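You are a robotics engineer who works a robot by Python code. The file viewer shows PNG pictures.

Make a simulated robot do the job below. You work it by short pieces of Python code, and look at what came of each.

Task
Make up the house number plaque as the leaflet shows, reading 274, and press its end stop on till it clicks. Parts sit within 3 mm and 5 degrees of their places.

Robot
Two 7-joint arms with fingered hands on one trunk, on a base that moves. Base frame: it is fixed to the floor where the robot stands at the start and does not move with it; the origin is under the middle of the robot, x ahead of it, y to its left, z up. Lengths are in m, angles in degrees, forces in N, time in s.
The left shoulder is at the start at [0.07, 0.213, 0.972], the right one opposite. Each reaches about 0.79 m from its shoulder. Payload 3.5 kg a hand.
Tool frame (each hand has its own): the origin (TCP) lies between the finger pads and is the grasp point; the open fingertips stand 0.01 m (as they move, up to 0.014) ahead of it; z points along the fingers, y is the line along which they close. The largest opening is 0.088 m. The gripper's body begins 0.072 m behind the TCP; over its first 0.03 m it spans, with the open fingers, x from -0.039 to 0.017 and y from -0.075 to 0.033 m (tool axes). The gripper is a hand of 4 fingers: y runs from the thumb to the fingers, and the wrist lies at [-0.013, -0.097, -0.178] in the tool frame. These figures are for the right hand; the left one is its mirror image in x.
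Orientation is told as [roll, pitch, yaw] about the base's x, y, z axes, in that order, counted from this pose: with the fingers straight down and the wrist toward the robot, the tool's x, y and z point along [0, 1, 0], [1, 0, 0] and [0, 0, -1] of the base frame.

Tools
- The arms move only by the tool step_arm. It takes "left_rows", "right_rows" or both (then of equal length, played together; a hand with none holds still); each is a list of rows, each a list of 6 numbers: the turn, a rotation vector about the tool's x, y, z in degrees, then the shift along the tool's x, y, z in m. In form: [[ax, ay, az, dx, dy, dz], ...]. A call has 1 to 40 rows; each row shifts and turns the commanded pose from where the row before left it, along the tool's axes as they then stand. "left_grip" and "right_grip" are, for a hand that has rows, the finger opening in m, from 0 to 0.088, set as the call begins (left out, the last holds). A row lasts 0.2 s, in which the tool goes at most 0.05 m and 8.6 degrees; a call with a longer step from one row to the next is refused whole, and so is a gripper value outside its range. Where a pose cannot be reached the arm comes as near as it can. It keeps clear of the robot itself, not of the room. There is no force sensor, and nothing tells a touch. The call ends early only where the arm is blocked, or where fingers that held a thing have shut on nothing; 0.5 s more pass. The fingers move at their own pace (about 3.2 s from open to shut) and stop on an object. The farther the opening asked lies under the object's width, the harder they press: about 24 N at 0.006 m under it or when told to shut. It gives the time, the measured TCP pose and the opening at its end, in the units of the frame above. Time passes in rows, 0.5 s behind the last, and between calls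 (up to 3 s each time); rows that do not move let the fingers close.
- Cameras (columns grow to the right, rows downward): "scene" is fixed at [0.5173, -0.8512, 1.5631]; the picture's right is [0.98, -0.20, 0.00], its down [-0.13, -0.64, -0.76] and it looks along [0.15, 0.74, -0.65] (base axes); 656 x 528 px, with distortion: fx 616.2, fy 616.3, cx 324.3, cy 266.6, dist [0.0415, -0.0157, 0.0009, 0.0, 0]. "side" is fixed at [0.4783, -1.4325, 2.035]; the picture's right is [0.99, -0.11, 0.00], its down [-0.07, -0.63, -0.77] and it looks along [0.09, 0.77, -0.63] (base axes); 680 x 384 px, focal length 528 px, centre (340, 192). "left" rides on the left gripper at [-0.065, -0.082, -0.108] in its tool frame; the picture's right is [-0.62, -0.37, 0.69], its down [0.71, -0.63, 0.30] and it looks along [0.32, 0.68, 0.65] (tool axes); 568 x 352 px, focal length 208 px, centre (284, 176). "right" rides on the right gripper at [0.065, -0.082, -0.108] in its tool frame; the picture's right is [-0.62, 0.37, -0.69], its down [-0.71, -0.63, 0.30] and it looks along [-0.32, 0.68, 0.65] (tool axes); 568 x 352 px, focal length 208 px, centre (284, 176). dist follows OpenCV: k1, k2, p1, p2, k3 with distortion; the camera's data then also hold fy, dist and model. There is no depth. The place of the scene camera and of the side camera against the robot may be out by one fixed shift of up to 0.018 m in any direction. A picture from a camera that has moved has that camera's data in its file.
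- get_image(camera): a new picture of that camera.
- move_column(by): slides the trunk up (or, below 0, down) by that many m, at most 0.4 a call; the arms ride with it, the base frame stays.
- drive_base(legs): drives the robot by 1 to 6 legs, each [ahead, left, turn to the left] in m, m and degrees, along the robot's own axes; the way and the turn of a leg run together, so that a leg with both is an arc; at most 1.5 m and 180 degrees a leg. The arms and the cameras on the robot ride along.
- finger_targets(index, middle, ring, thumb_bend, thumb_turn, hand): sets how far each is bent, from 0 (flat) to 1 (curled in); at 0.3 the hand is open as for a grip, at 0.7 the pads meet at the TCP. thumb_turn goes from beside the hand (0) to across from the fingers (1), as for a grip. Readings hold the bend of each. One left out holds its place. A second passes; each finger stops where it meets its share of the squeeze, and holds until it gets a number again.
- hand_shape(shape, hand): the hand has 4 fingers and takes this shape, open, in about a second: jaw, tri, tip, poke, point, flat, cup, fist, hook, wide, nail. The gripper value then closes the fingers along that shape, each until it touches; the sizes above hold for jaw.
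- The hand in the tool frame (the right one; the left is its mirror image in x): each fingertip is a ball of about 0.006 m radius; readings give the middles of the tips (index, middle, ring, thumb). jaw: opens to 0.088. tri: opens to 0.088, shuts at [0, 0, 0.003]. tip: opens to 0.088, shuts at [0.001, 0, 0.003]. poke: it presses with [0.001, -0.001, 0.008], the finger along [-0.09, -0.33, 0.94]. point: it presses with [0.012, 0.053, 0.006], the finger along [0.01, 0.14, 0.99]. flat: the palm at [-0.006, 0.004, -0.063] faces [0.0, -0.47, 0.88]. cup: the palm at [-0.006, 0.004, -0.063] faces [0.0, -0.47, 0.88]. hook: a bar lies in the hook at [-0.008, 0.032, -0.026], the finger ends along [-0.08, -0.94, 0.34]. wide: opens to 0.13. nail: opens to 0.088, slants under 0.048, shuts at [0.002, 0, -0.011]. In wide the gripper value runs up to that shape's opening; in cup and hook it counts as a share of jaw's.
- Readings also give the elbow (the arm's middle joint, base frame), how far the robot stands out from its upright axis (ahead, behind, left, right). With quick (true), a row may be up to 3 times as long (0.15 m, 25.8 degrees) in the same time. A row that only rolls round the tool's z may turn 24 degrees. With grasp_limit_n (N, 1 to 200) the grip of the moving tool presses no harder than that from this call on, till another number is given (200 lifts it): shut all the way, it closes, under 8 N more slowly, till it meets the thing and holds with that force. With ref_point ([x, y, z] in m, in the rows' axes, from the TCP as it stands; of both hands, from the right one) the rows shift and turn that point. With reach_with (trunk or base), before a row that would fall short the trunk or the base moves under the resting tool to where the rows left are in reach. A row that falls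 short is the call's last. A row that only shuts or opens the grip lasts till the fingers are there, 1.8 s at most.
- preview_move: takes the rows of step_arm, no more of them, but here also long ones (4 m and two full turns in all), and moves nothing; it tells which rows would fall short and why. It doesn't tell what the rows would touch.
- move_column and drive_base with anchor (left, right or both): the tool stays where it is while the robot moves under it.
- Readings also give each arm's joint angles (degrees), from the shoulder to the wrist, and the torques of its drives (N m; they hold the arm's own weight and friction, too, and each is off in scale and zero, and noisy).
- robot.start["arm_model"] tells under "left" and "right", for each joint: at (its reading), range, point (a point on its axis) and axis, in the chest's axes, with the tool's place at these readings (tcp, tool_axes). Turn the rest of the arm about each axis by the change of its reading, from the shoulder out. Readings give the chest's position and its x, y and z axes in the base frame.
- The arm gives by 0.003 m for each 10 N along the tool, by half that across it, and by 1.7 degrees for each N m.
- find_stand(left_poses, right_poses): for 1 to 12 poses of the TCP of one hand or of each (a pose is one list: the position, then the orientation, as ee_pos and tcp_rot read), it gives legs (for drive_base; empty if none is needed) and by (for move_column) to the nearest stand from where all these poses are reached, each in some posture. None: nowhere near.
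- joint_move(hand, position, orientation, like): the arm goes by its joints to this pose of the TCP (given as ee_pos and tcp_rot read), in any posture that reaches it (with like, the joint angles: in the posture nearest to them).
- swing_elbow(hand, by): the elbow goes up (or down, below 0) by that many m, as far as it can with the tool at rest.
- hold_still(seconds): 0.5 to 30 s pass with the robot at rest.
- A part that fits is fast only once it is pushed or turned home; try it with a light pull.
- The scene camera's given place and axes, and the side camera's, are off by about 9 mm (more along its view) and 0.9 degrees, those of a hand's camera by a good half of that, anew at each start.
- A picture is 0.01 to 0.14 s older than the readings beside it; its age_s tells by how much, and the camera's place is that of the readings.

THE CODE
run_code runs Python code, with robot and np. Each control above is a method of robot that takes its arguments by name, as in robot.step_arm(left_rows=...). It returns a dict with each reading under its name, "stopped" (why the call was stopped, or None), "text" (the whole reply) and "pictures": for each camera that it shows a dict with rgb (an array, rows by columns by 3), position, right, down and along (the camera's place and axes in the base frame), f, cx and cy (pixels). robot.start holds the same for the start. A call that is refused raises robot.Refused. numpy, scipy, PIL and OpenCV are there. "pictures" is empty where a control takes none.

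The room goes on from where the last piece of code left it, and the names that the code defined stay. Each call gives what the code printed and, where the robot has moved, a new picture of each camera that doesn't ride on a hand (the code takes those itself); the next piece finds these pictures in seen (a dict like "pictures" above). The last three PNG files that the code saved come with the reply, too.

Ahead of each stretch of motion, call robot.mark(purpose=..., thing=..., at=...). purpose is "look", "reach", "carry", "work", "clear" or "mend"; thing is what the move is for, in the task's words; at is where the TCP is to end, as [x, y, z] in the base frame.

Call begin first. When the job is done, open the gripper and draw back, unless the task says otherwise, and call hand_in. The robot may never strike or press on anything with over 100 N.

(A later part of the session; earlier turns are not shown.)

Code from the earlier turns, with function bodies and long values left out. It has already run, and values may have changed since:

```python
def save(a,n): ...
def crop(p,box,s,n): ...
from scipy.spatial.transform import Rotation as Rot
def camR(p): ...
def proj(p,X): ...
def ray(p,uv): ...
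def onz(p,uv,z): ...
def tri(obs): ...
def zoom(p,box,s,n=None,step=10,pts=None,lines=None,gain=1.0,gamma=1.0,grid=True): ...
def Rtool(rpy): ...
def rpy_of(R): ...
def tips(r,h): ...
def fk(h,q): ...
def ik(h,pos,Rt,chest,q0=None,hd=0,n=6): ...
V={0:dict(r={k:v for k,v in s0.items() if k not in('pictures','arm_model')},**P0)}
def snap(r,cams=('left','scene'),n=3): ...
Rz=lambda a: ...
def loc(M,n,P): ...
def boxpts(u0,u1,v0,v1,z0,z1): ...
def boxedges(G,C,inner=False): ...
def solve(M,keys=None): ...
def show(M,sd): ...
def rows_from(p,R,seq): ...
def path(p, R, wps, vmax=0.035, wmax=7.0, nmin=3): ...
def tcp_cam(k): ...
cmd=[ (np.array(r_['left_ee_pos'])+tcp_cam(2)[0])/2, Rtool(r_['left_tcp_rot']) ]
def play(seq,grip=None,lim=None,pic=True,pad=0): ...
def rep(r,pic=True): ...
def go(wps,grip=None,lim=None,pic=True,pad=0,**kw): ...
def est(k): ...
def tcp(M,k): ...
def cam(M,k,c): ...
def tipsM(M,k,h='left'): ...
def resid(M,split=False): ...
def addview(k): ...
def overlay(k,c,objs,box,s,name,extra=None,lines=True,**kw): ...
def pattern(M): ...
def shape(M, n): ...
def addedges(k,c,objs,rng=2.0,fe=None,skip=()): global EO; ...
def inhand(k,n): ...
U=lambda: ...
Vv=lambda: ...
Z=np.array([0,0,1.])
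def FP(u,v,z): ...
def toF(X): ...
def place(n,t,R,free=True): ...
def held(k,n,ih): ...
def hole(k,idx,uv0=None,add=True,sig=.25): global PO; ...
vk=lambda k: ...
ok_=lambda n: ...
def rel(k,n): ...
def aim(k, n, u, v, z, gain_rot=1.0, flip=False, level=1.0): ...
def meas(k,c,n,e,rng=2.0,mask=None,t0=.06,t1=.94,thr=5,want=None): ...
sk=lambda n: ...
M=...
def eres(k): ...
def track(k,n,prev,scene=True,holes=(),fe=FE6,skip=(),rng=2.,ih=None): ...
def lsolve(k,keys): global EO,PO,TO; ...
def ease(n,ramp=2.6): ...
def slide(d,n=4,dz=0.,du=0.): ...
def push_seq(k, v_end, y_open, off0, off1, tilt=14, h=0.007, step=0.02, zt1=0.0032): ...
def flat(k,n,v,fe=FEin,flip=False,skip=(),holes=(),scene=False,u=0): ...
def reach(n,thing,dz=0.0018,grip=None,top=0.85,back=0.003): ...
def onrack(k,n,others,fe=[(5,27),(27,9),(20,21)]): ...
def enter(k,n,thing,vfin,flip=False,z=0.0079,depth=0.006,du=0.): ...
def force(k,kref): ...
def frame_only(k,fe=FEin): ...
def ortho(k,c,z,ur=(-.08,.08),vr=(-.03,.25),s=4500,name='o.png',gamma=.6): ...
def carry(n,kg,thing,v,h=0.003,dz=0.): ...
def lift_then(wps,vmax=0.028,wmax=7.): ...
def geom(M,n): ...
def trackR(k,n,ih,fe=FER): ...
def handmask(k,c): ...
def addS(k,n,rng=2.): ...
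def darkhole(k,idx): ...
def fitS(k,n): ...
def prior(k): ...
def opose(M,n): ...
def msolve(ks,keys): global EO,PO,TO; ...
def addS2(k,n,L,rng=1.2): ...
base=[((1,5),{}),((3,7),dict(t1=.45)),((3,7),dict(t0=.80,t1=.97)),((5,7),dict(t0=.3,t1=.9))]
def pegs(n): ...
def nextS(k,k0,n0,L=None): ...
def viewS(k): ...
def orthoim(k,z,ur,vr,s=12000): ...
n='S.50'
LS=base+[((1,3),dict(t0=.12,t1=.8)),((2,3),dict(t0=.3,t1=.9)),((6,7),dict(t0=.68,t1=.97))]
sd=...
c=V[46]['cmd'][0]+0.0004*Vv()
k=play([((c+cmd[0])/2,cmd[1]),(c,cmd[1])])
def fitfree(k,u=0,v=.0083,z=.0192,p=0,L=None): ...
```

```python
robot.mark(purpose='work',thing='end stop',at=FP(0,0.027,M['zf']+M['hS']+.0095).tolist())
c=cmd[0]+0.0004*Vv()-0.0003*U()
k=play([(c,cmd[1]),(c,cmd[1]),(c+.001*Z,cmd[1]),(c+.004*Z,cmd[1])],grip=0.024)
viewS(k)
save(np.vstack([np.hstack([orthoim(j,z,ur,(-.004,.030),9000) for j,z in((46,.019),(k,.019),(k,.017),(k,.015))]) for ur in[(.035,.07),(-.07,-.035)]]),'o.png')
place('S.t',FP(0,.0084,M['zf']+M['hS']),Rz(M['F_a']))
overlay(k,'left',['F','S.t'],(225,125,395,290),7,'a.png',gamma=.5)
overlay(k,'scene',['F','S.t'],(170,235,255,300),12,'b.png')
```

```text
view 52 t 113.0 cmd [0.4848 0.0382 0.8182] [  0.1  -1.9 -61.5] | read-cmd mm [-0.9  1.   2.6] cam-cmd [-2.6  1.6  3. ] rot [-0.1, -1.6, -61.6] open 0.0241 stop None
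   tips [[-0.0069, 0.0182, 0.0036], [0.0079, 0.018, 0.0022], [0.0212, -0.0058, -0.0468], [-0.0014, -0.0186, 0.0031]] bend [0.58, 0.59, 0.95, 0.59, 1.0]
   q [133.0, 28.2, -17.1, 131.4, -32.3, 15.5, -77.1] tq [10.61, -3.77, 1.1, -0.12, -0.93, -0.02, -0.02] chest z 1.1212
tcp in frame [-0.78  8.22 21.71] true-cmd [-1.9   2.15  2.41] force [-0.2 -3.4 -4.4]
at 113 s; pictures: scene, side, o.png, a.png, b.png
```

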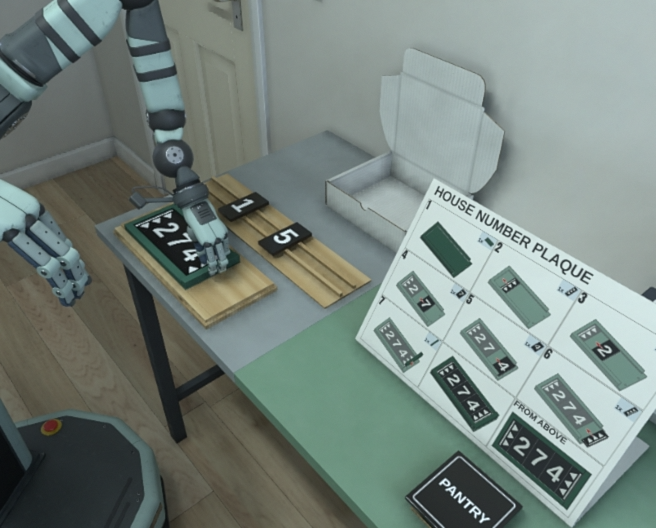

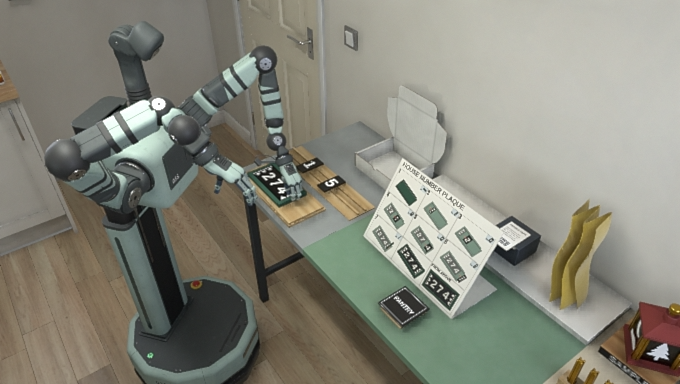

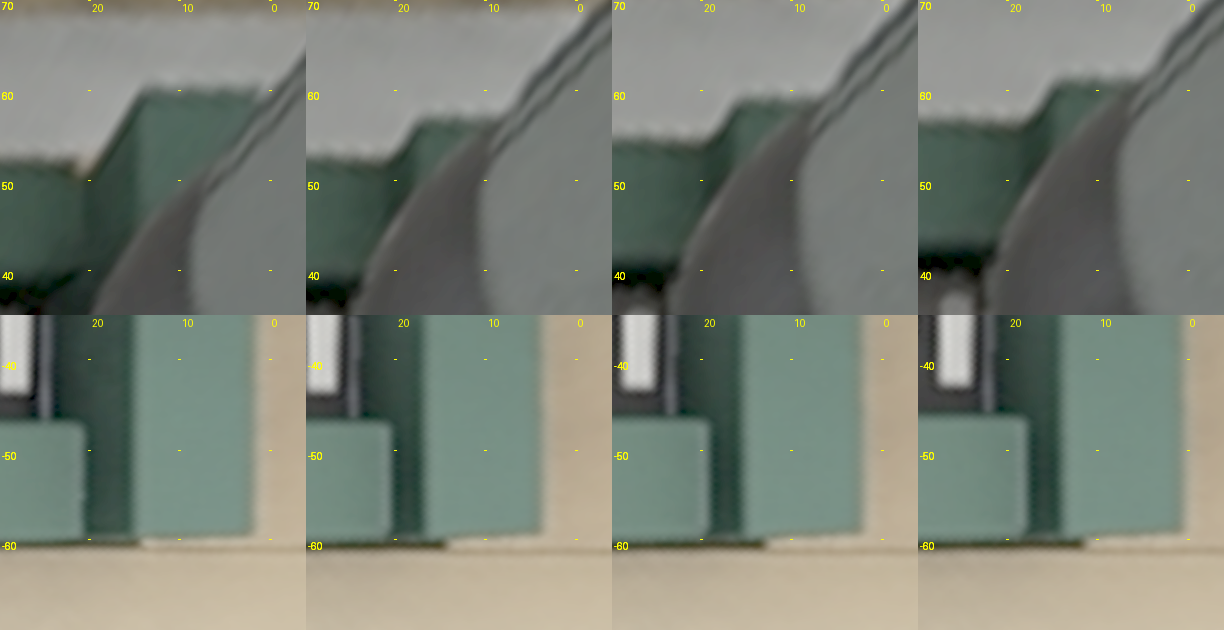

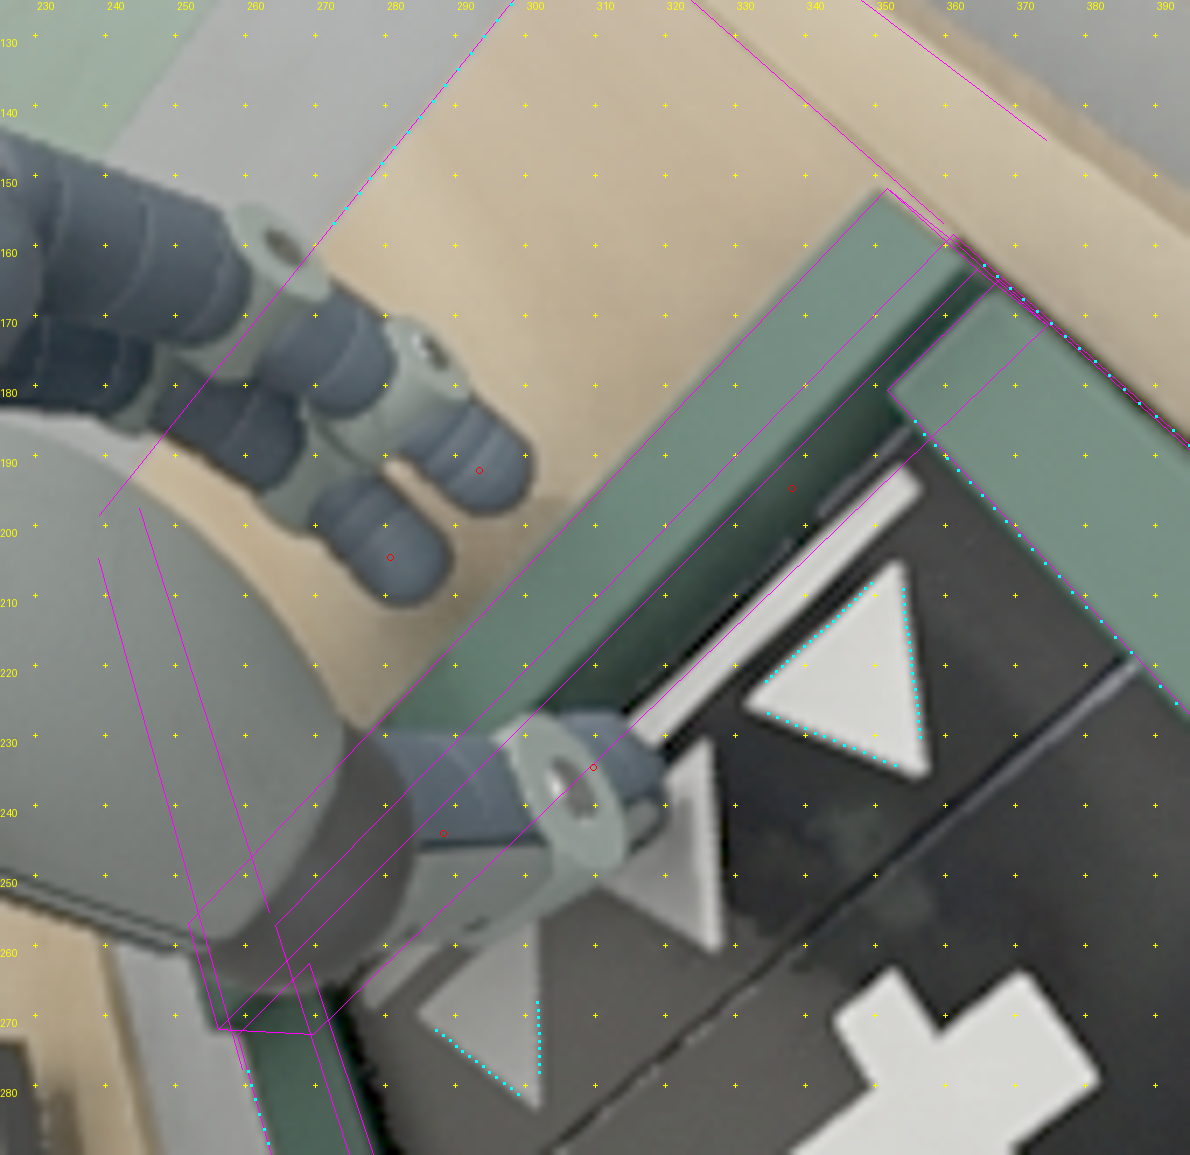

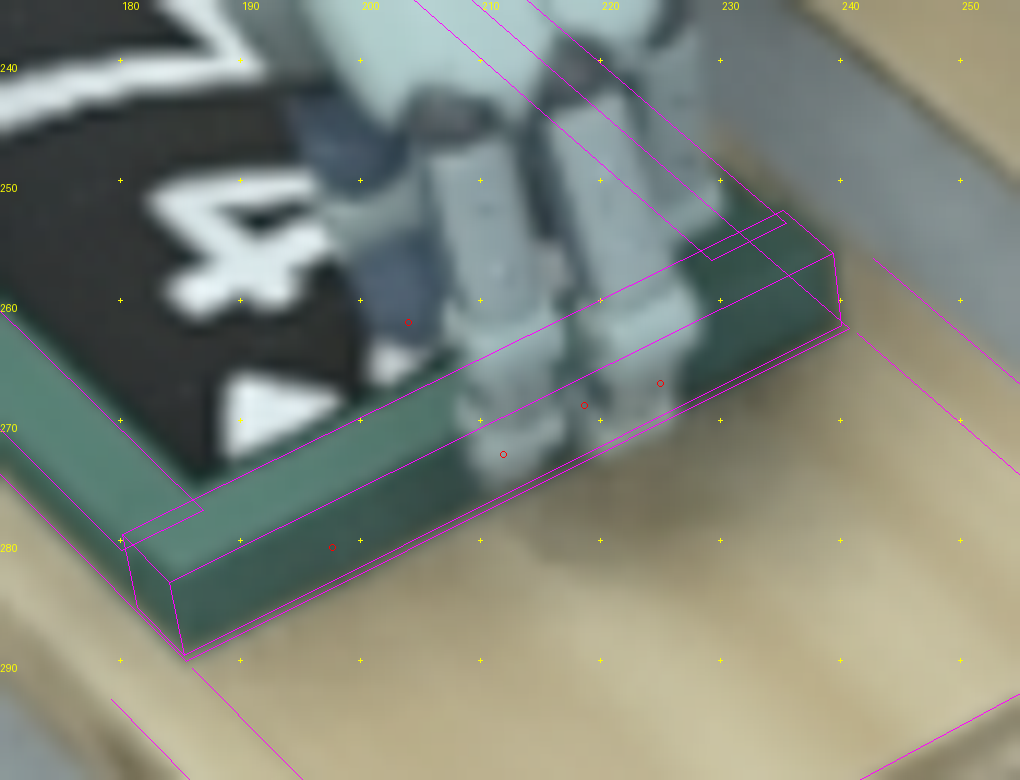

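```python
fitfree(52,z=.016)
c=cmd[0].copy();e=c+0.0187*Vv()+0.0002*U()
seq=[(c+.005*Z+.003*Vv(),cmd[1]),(c+.0065*Z+.012*Vv(),cmd[1]),(e+.0055*Z,cmd[1])]+[(e+d*1e-3*Z,cmd[1]) for d in(3,0,-3,-6,-8.5)]
k=play(seq)
viewS(k);print((toF(tipsM(M,k)[[0,1,3]])*1e3).round(1).tolist())
save(np.vstack([np.hstack([orthoim(j,.015,ur,(-.004,.030),9000) for j in(52,k)]) for ur in[(.035,.07),(-.07,-.035)]]),'o.png')
overlay(k,'left',['F','S.t'],(215,115,385,280),7,'a.png',gamma=.5)
overlay(k,'scene',['F','S.t'],(170,235,255,300),12,'b.png')
```

```text
S.52 top centre in frame mm [ 0.04  9.38 17.41] rpy [ 1.83 -2.42  2.42] | in hand [ 0.82 -1.29  4.26] | true-cmd [-2.71  0.97  2.41] [-0.12  0.25  0.03]
  tips [[-7.8, -10.0, 18.6], [7.0, -9.9, 20.0], [-2.1, 26.7, 18.1]]
peg tips [[-28.99, 8.79, -3.73], [30.7, 11.31, -1.2]]
[('l', 'F', (5, 27), 0.04), ('l', 'F', (16, 17), -0.31), ('l', 'F', (20, 21), -0.14), ('l', 'F', (3, 28), 0.23), ('l', 'B.f', (9, 10), 0.02), ('l', 'B.f', (10, 8), 0.09), ('l', 'B.f', (14, 15), 0.03), ('l', 'B.f', (15, 16), 0.14), ('l', 'B.f', (16, 14), -0.09), ('l', 'S.52', (1, 5), -0.12), ('l', 'S.52', (3, 7), 0.11), ('l', 'S.52', (1, 3), 0.0), ('s', 'S.52', (3, 7), -0.99), ('s', 'S.52', (1, 5), -0.13), ('s', 'S.52', (0, 4), 1.01)]
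view 53 t 115.1 cmd [0.4759 0.0546 0.8097] [  0.1  -1.9 -61.5] | read-cmd mm [-0.  -2.7 11.4] cam-cmd [-1.5 -3.1 12.4] rot [-0.1, -3.0, -61.6] open 0.0241 stop None
   tips [[-0.0079, 0.0148, 0.0021], [0.0069, 0.016, 0.0024], [0.0212, -0.0058, -0.0468], [-0.0014, -0.0186, 0.0031]] bend [0.63, 0.62, 0.95, 0.59, 1.0]
   q [133.7, 31.6, -20.3, 132.6, -34.6, 14.6, -82.1] tq [2.82, -3.83, -1.8, 0.69, 2.44, -0.35, -0.24] chest z 1.12
tcp in frame [-1.45 23.02 22.92] true-cmd [-2.76 -1.75 12.13] force [ 1.1 -2.3 20.3]
[[-9.5, 8.2, 21.6], [5.3, 6.9, 21.4], [-2.7, 41.4, 18.8]]
at 115 s; pictures: scene, side, o.png, a.png, b.png
```

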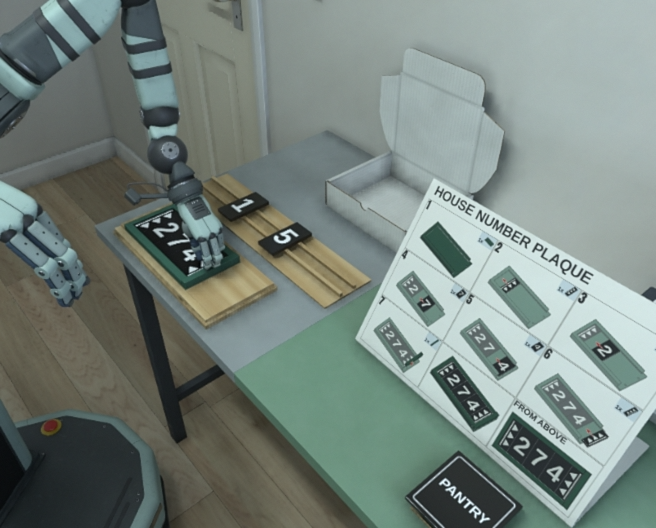

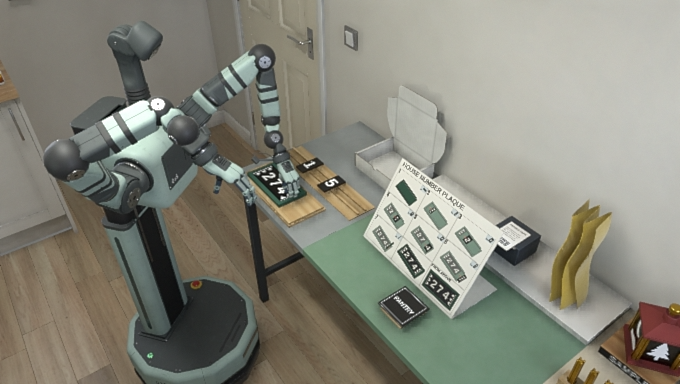

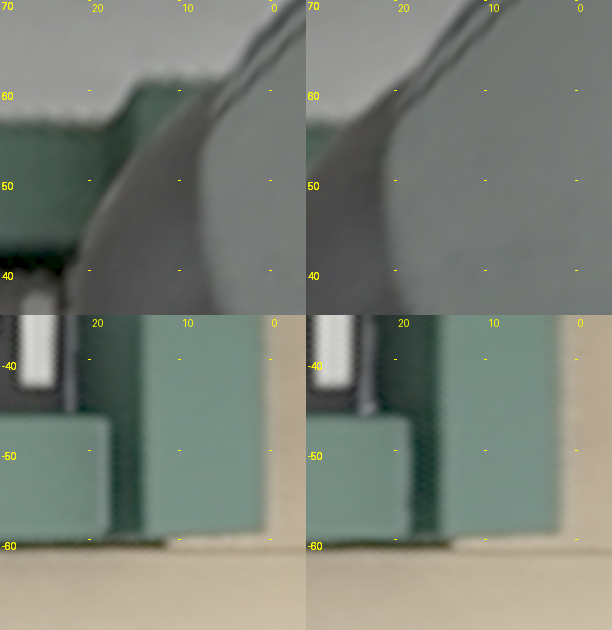

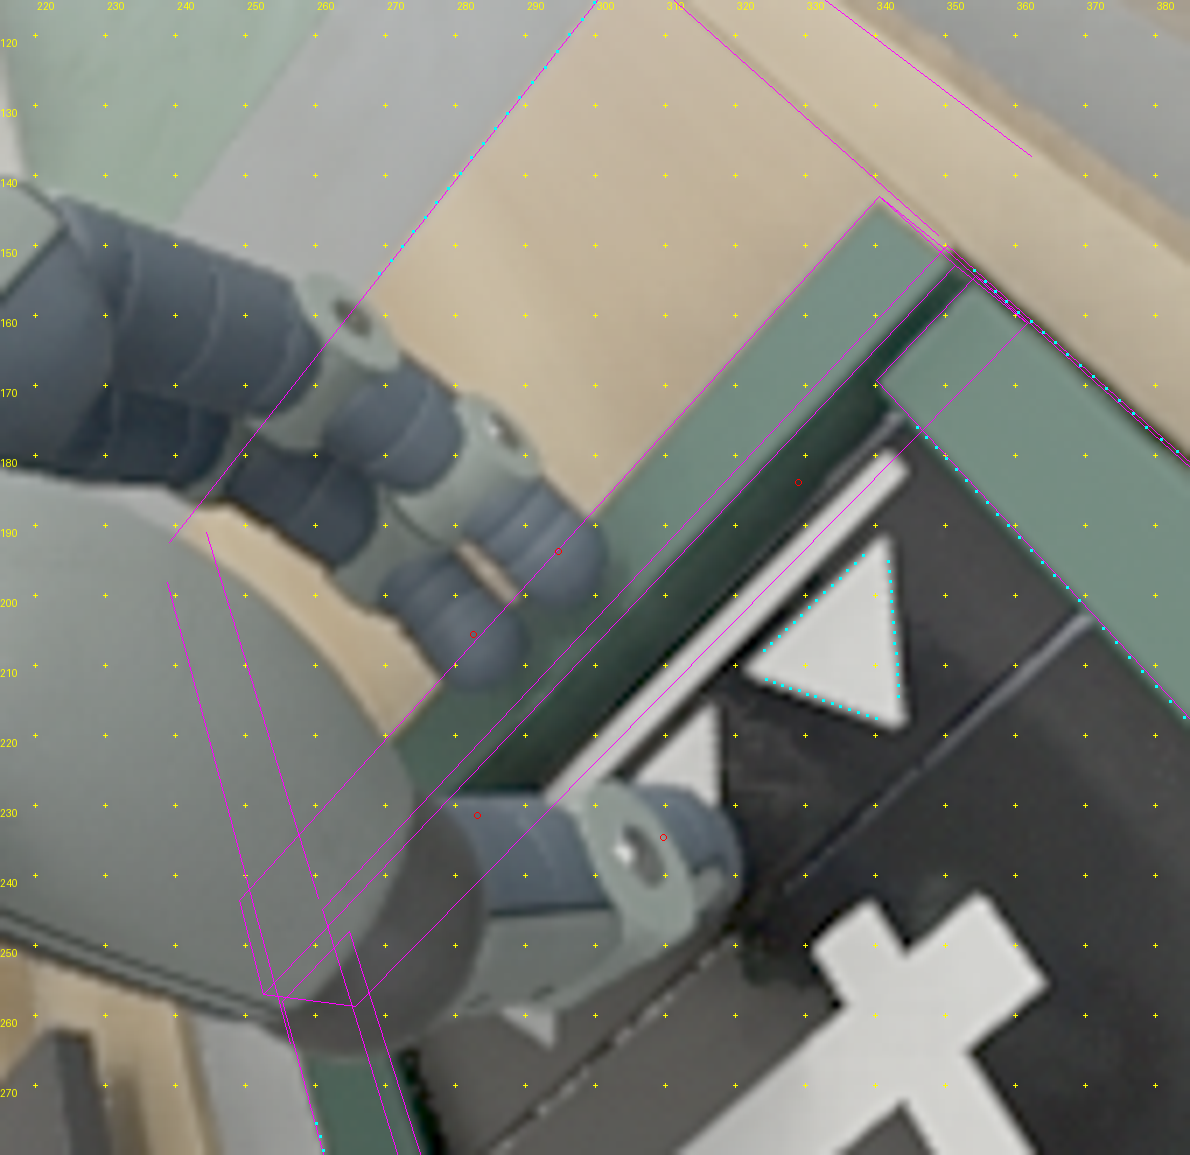

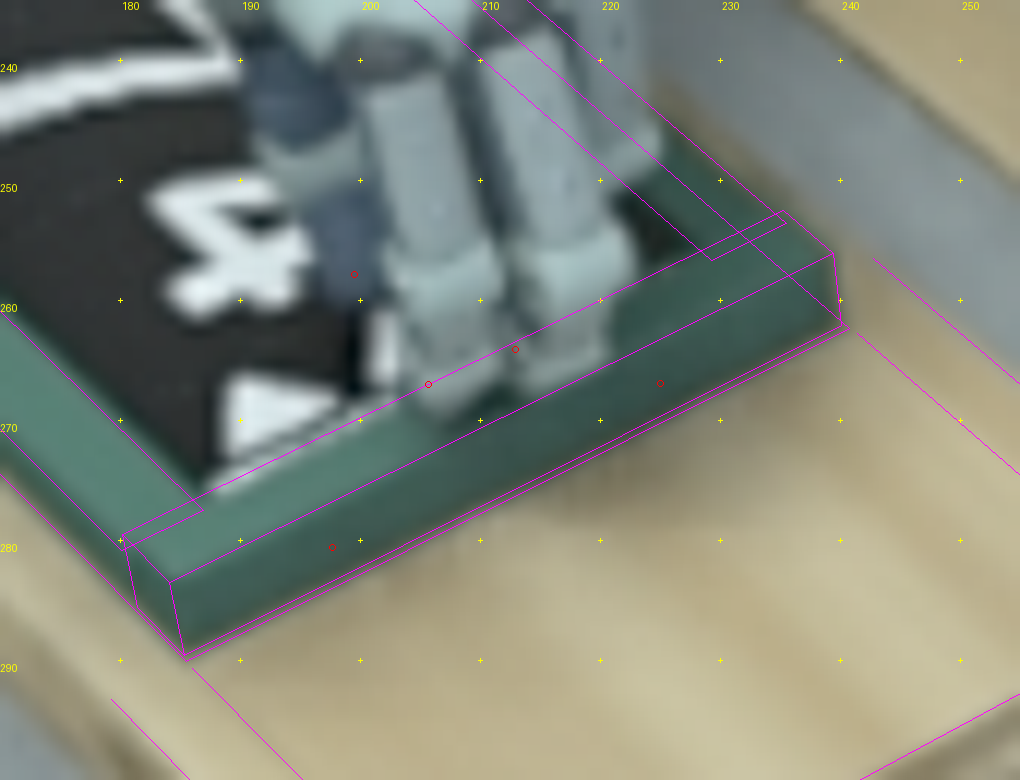

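```python
import inspect
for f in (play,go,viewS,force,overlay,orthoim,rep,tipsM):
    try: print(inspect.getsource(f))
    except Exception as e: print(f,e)
print(cmd[0],rpy_of(cmd[1]))
print(M)
```

```text
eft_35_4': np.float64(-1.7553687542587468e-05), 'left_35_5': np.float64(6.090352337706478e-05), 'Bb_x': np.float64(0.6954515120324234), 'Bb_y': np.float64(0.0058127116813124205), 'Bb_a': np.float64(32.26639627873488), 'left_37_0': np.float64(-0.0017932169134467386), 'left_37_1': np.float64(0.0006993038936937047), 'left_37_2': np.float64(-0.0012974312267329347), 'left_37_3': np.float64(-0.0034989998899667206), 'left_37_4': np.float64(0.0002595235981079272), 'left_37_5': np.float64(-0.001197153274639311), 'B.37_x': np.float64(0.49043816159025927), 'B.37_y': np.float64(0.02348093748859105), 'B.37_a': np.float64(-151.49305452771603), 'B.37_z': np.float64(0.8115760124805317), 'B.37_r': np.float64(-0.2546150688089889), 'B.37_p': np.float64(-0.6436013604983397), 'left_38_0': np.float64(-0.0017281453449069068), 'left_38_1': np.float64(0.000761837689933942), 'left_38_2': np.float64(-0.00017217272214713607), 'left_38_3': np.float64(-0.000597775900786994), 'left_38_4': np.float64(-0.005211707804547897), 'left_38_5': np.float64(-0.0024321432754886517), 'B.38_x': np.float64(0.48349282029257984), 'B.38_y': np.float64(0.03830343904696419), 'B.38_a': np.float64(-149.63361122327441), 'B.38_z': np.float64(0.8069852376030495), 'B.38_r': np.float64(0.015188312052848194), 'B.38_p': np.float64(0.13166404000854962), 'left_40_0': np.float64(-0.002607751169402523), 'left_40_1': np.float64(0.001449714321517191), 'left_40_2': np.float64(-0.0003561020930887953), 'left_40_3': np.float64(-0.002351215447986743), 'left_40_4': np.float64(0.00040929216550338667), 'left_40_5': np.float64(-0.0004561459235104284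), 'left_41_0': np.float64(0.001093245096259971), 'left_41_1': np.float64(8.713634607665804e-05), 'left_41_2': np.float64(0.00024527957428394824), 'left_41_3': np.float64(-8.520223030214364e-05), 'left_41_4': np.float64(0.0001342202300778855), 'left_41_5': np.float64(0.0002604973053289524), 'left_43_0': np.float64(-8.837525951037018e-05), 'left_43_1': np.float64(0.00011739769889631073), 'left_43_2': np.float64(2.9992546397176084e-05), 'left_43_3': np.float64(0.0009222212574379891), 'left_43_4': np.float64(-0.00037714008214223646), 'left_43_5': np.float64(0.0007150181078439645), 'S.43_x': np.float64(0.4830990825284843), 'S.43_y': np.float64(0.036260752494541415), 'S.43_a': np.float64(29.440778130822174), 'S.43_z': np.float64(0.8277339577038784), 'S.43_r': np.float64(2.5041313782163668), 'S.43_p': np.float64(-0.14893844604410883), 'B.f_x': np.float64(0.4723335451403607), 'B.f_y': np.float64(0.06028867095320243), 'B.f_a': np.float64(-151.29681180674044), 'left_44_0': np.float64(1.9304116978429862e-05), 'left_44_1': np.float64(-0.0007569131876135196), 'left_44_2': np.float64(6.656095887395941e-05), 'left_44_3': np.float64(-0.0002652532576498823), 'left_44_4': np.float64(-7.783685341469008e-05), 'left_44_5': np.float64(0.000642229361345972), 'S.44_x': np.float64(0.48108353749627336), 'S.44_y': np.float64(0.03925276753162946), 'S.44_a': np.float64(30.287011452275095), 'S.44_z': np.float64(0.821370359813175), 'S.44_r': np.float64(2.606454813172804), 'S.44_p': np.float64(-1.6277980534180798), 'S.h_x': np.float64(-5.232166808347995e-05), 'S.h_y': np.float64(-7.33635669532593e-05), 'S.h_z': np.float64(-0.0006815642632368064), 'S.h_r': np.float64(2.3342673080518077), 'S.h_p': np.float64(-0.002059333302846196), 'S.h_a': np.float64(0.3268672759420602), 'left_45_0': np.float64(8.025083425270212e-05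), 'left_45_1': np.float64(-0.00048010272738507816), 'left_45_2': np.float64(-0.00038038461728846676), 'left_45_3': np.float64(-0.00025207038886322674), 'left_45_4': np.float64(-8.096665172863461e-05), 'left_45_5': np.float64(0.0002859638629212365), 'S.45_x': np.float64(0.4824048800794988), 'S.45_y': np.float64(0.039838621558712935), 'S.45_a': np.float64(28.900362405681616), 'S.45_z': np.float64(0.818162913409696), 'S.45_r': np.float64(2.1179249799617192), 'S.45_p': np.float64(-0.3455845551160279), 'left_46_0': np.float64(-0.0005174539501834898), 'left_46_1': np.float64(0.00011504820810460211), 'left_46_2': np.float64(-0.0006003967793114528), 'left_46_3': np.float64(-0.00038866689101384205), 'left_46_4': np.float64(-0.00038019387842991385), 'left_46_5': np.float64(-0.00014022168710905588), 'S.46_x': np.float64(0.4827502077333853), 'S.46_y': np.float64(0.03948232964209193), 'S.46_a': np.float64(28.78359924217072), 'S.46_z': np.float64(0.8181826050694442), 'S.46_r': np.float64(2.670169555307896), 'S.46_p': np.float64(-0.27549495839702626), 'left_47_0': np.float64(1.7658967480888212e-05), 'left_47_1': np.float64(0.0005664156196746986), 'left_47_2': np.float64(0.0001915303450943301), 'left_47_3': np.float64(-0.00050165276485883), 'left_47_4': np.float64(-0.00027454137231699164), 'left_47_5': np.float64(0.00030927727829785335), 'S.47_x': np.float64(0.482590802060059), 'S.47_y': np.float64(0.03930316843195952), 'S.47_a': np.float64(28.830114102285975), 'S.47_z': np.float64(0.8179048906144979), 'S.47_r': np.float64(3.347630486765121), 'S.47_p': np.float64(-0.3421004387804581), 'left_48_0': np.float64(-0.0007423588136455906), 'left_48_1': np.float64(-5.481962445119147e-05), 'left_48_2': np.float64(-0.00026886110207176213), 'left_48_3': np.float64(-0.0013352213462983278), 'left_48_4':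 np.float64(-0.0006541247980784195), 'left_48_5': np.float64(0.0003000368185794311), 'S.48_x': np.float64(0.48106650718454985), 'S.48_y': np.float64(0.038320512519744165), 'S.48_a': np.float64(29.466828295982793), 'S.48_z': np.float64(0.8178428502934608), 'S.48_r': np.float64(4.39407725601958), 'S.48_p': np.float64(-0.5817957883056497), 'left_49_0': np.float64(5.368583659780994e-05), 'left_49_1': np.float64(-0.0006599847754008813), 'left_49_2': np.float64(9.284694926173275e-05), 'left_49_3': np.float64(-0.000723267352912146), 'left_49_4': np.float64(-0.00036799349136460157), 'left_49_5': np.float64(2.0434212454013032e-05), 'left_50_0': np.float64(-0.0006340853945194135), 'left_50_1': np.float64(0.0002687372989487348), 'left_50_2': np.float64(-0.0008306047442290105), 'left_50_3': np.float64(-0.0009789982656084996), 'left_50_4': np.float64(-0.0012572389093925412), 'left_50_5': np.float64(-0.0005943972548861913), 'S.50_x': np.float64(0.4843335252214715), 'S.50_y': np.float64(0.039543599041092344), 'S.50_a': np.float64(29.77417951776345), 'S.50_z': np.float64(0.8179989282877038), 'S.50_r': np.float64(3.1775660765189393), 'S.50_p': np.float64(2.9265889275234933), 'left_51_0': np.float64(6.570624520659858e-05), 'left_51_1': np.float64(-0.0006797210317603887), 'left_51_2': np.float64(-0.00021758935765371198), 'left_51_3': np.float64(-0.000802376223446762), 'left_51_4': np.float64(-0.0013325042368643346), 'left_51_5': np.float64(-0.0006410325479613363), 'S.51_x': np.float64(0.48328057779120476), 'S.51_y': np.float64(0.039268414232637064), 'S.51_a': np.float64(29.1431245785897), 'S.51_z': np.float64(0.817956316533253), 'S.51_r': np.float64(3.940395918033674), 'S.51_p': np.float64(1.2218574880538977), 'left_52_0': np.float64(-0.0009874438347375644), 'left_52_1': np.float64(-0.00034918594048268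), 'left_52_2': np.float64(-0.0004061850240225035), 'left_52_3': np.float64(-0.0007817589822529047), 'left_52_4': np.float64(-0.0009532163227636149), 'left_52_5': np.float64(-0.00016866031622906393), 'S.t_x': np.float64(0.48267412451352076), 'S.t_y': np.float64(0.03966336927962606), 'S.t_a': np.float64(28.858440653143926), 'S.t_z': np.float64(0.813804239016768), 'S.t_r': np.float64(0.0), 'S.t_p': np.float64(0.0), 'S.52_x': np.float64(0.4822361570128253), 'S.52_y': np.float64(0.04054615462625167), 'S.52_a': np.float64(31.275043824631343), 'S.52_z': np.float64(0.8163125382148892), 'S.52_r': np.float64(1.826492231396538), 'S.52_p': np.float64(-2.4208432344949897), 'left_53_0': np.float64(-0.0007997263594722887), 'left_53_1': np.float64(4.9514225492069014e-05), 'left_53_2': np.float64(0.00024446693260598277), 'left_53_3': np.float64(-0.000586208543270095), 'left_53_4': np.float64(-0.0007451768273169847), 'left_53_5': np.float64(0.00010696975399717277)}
at 115 s; pictures: none, as the robot has not moved
```

```python
print(cmd[0],rpy_of(cmd[1]))
print({k:round(float(v),4) for k,v in M.items() if not (k.startswith('left_') or '.' in k)})
print(V[53].keys())
```

```text
[0.4759 0.0546 0.8097] [  0.0708  -1.9031 -61.4899]
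{'F_x': 0.4867, 'F_y': 0.0323, 'F_a': 28.8584, 'zf': 0.7989, 'W': 0.1206, 'Wi': 0.0921, 'v0': 0.0157, 'v1': 0.2272, 'v2': 0.2384, 'hr': 0.0117, 'hs': 0.0598, 'hv': 0.0081, 'zt': 0.8027, 'Lt': 0.099, 'wt': 0.049, 'wb': 0.0293, 'tt': 0.008, 'Ls': 0.1196, 'ws': 0.014, 'hS': 0.0149, 'A_x': 0.4974, 'A_y': 0.3641, 'A_a': 27.792, 'T4_x': 0.5275, 'T4_y': 0.3094, 'T4_a': 28.7687, 'T1_x': 0.5628, 'T1_y': 0.2449, 'T1_a': 28.7628, 'T2_x': 0.5999, 'T2_y': 0.1786, 'T2_a': 28.9618, 'T5_x': 0.634, 'T5_y': 0.1176, 'T5_a': 29.1652, 'T7_x': 0.6696, 'T7_y': 0.0534, 'T7_a': 29.1108, 'B_x': 0.6991, 'B_y': 0.0002, 'B_a': 28.7316, 'S_x': 0.7206, 'S_y': -0.0384, 'S_a': 28.7588, 'scene0': 0.0063, 'scene1': 0.0014, 'scene2': -0.0006, 'scene3': 0.0017, 'scene4': -0.0024, 'scene5': 0.0019, 'left0': -0.0034, 'left1': 0.0013, 'left2': -0.004, 'left3': 0.009, 'left4': 0.0005, 'left5': 0.0, 'right0': 0.0027, 'right1': -0.0072, 'right2': 0.0023, 'right3': -0.0132, 'right4': -0.0, 'right5': 0.0047, 'bias_scene': -0.0579, 'bias_left': -0.0842, 'bias_right': -0.1156, 'pp': 0.0261, 'ph': 0.0104, 'pb': 0.0045, 'pt': -0.0124, 'll': 0.0427, 'l0': 0.0079, 'l1': 0.0117, 'ug': -0.0601, 'vg': 0.0006, 'vj': -0.0876, 'us': -0.0605, 'uj': 0.0732, 'T4b_x': 0.5235, 'T4b_y': 0.3144, 'T4b_a': 29.7801, 'Bb_x': 0.6955, 'Bb_y': 0.0058, 'Bb_a': 32.2664}
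dict_keys(['r', 'left', 'scene', 'cmd', 'est'])
at 115 s; pictures: none, as the robot has not moved
```

```python
overlay(53,'left',['F','S.t'],(225,125,395,290),6,'a.png',gamma=.5)
zoom(V[53]['left'],(200,100,420,310),5,'b.png')
zoom(V[53]['scene'],(150,200,290,320),8,'c.png')
```

```text
at 115 s; pictures: a.png, b.png, c.png
```

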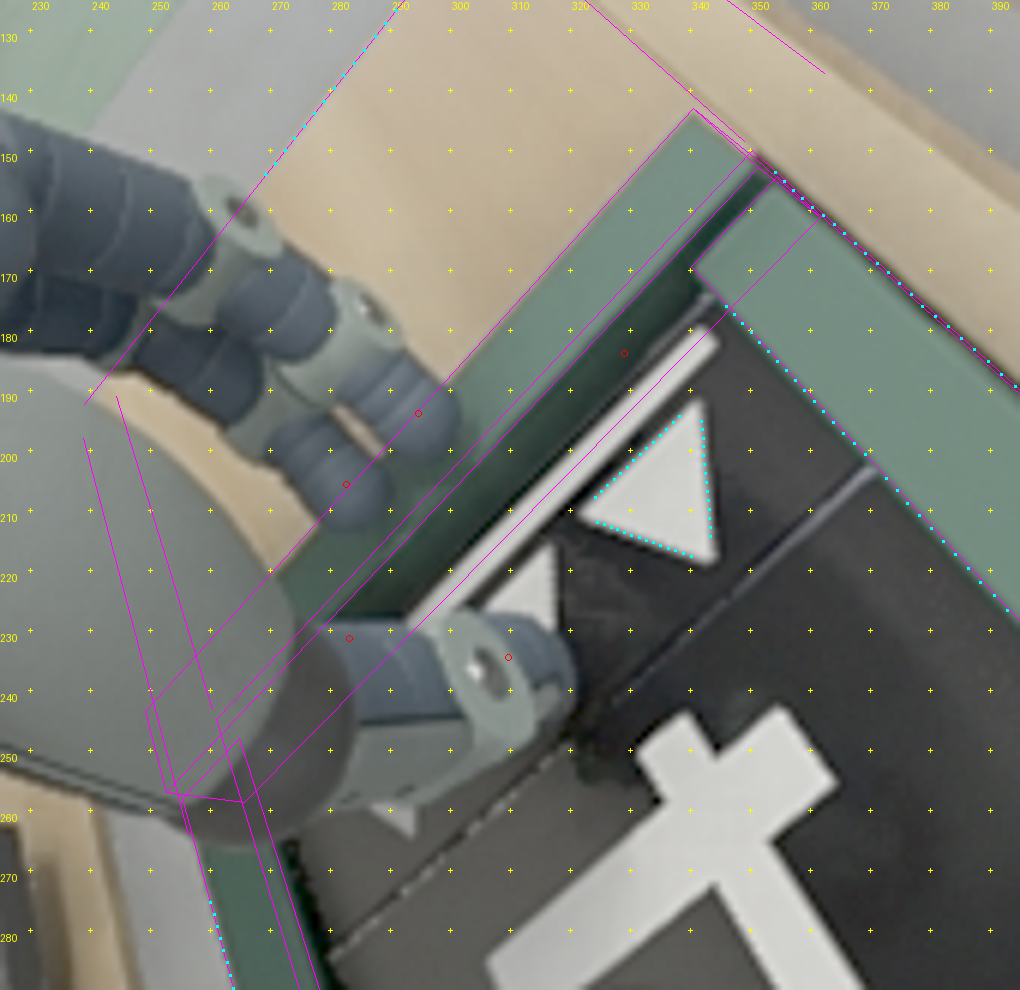

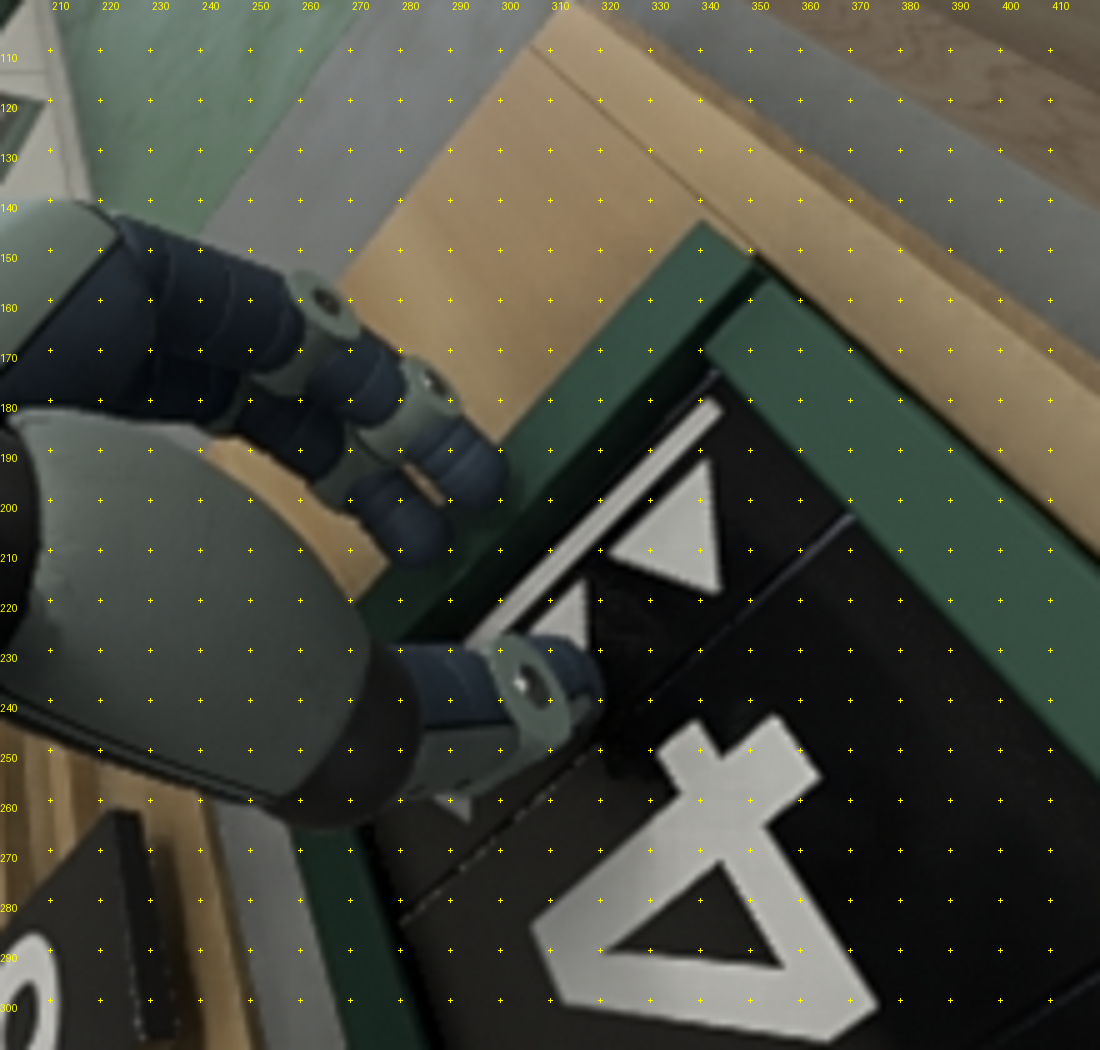

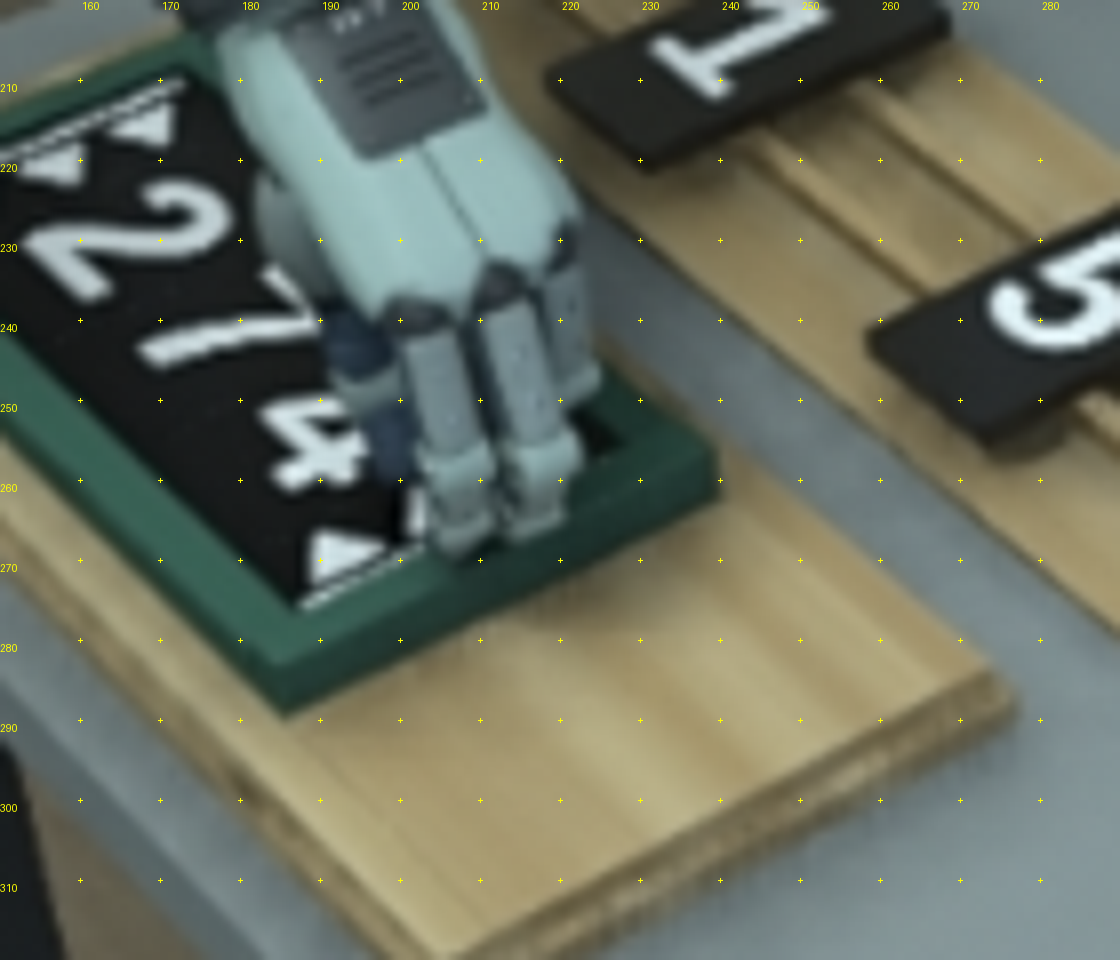

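```python
for k in (44,45,47,51,52,53):
    print(k,'cmd',(toF(V[k]['cmd'][0])*1e3).round(1),rpy_of(V[k]['cmd'][1]).round(1),'tcp',(toF(tcp(M,k)[0])*1e3).round(1),'open',V[k]['r']['left_opening'],'F',force(k,[44]))
    print('   tips',[(toF(t)*1e3).round(1).tolist() for t in tipsM(M,k)[[0,1,3]]])
print((toF(np.array([M['S.t_x'],M['S.t_y'],M['S.t_z']]))*1e3).round(1))
print((toF(np.array([0.4852,0.038,0.8155]))*1e3).round(1))
```

```text
44 cmd [ 2.   6.3 18.2] [  0.1  -1.9 -61.5] tcp [ 1.1  8.  20.9] open 0.01 F [0. 0. 0.]
   tips [[-6.1, -3.8, 18.3], [8.4, -2.9, 17.8], [1.7, 19.5, 18.6]]
45 cmd [ 1.3  6.4 14.2] [  0.1  -1.9 -61.5] tcp [-0.2  8.5 18.6] open 0.01 F [0.3 0.9 4.7]
   tips [[-7.4, -3.2, 16.0], [7.2, -2.3, 15.5], [0.5, 20.0, 16.3]]
47 cmd [1.4 5.5 7.7] [  0.1  -1.9 -61.5] tcp [-0.2  7.8 18.2] open 0.0096 F [ 1.   6.5 20.2]
   tips [[-6.3, -3.1, 15.2], [7.1, -1.8, 15.6], [0.8, 17.8, 14.6]]
51 cmd [ 1.4  5.7 15.3] [  0.1  -1.9 -61.5] tcp [ 0.9  7.5 18.7] open 0.009 F [0.8 0.3 1.7]
   tips [[-5.7, -4.4, 15.4], [8.8, -3.8, 14.9], [0.9, 18.1, 16.6]]
52 cmd [ 1.1  6.1 19.3] [  0.1  -1.9 -61.5] tcp [-0.8  8.2 21.7] open 0.0241 F [-0.2 -3.4 -4.4]
   tips [[-7.8, -10.0, 18.6], [7.0, -9.9, 20.0], [-2.1, 26.7, 18.1]]
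53 cmd [ 1.3 24.8 10.8] [  0.1  -1.9 -61.5] tcp [-1.4 23.  22.9] open 0.0241 F [ 1.1 -2.3 20.3]
   tips [[-9.5, 8.2, 21.6], [5.3, 6.9, 21.4], [-2.7, 41.4, 18.8]]
[ 0.   8.4 14.9]
[ 1.4  5.7 16.6]
at 115 s; pictures: none, as the robot has not moved
```

```python
R0=cmd[1].copy()
def tl(t): return rpy_of(Rot.from_rotvec(np.radians(t)*U()).as_matrix()@R0)
def Fm(u,v,z): return FP(u*1e-3,v*1e-3,M['zf']+z*1e-3)
wps=[(Fm(1.3,23,24.5),tl(1)),(Fm(1.4,10,27),tl(8)),(Fm(1.4,6.1,21),tl(10)),(Fm(1.4,6.1,14.8),tl(10))]
print([(w[0].round(4),w[1].round(1)) for w in wps])
robot.mark(purpose='reach',thing='end stop',at=[float(x) for x in wps[-1][0]])
k=go(wps,vmax=0.008,wmax=4)
viewS(k)
print('   tips',[(toF(t)*1e3).round(1).tolist() for t in tipsM(M,k)[[0,1,3]]])
overlay(k,'left',['F','S.t'],(225,125,395,290),6,'a.png',gamma=.5)
overlay(k,'scene',['F','S.t'],(170,235,255,300),12,'b.png',gamma=.5)
```

```text
[(array([0.4768, 0.0531, 0.8234]), array([0.9, 0.5, 0. ])), (array([0.4831, 0.0417, 0.8259]), array([7. , 3.9, 0.2])), (array([0.485 , 0.0383, 0.8199]), array([8.8, 4.8, 0.4])), (array([0.485 , 0.0383, 0.8137]), array([8.8, 4.8, 0.4]))]
view 54 t 117.0 cmd [0.485  0.0383 0.8137] [8.8 4.8 0.4] | read-cmd mm [-1.3  1.3  3. ] cam-cmd [-2.4  2.3  4.6] rot [0.0, 8.4, -61.6] open 0.0242 stop None
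   tips [[-0.0067, 0.018, 0.003], [0.0066, 0.0182, 0.0034], [0.0212, -0.0058, -0.0468], [-0.0005, -0.0193, 0.003]] bend [0.59, 0.59, 0.95, 0.58, 1.0]
   q [133.6, 17.8, -14.0, 128.8, -23.7, 11.4, -63.1] tq [10.58, -2.66, 1.02, -1.24, -0.73, 0.15, -0.05] chest z 1.121
tcp in frame [ 0.6   8.54 18.61] true-cmd [-0.8   2.44  3.81] force [-1.6 -1.6 -2.5]
   tips [[-14.5, -2.9, 14.2], [-3.2, -9.8, 12.8], [10.1, 25.6, 17.8]]
at 117 s; pictures: scene, side, a.png, b.png
```

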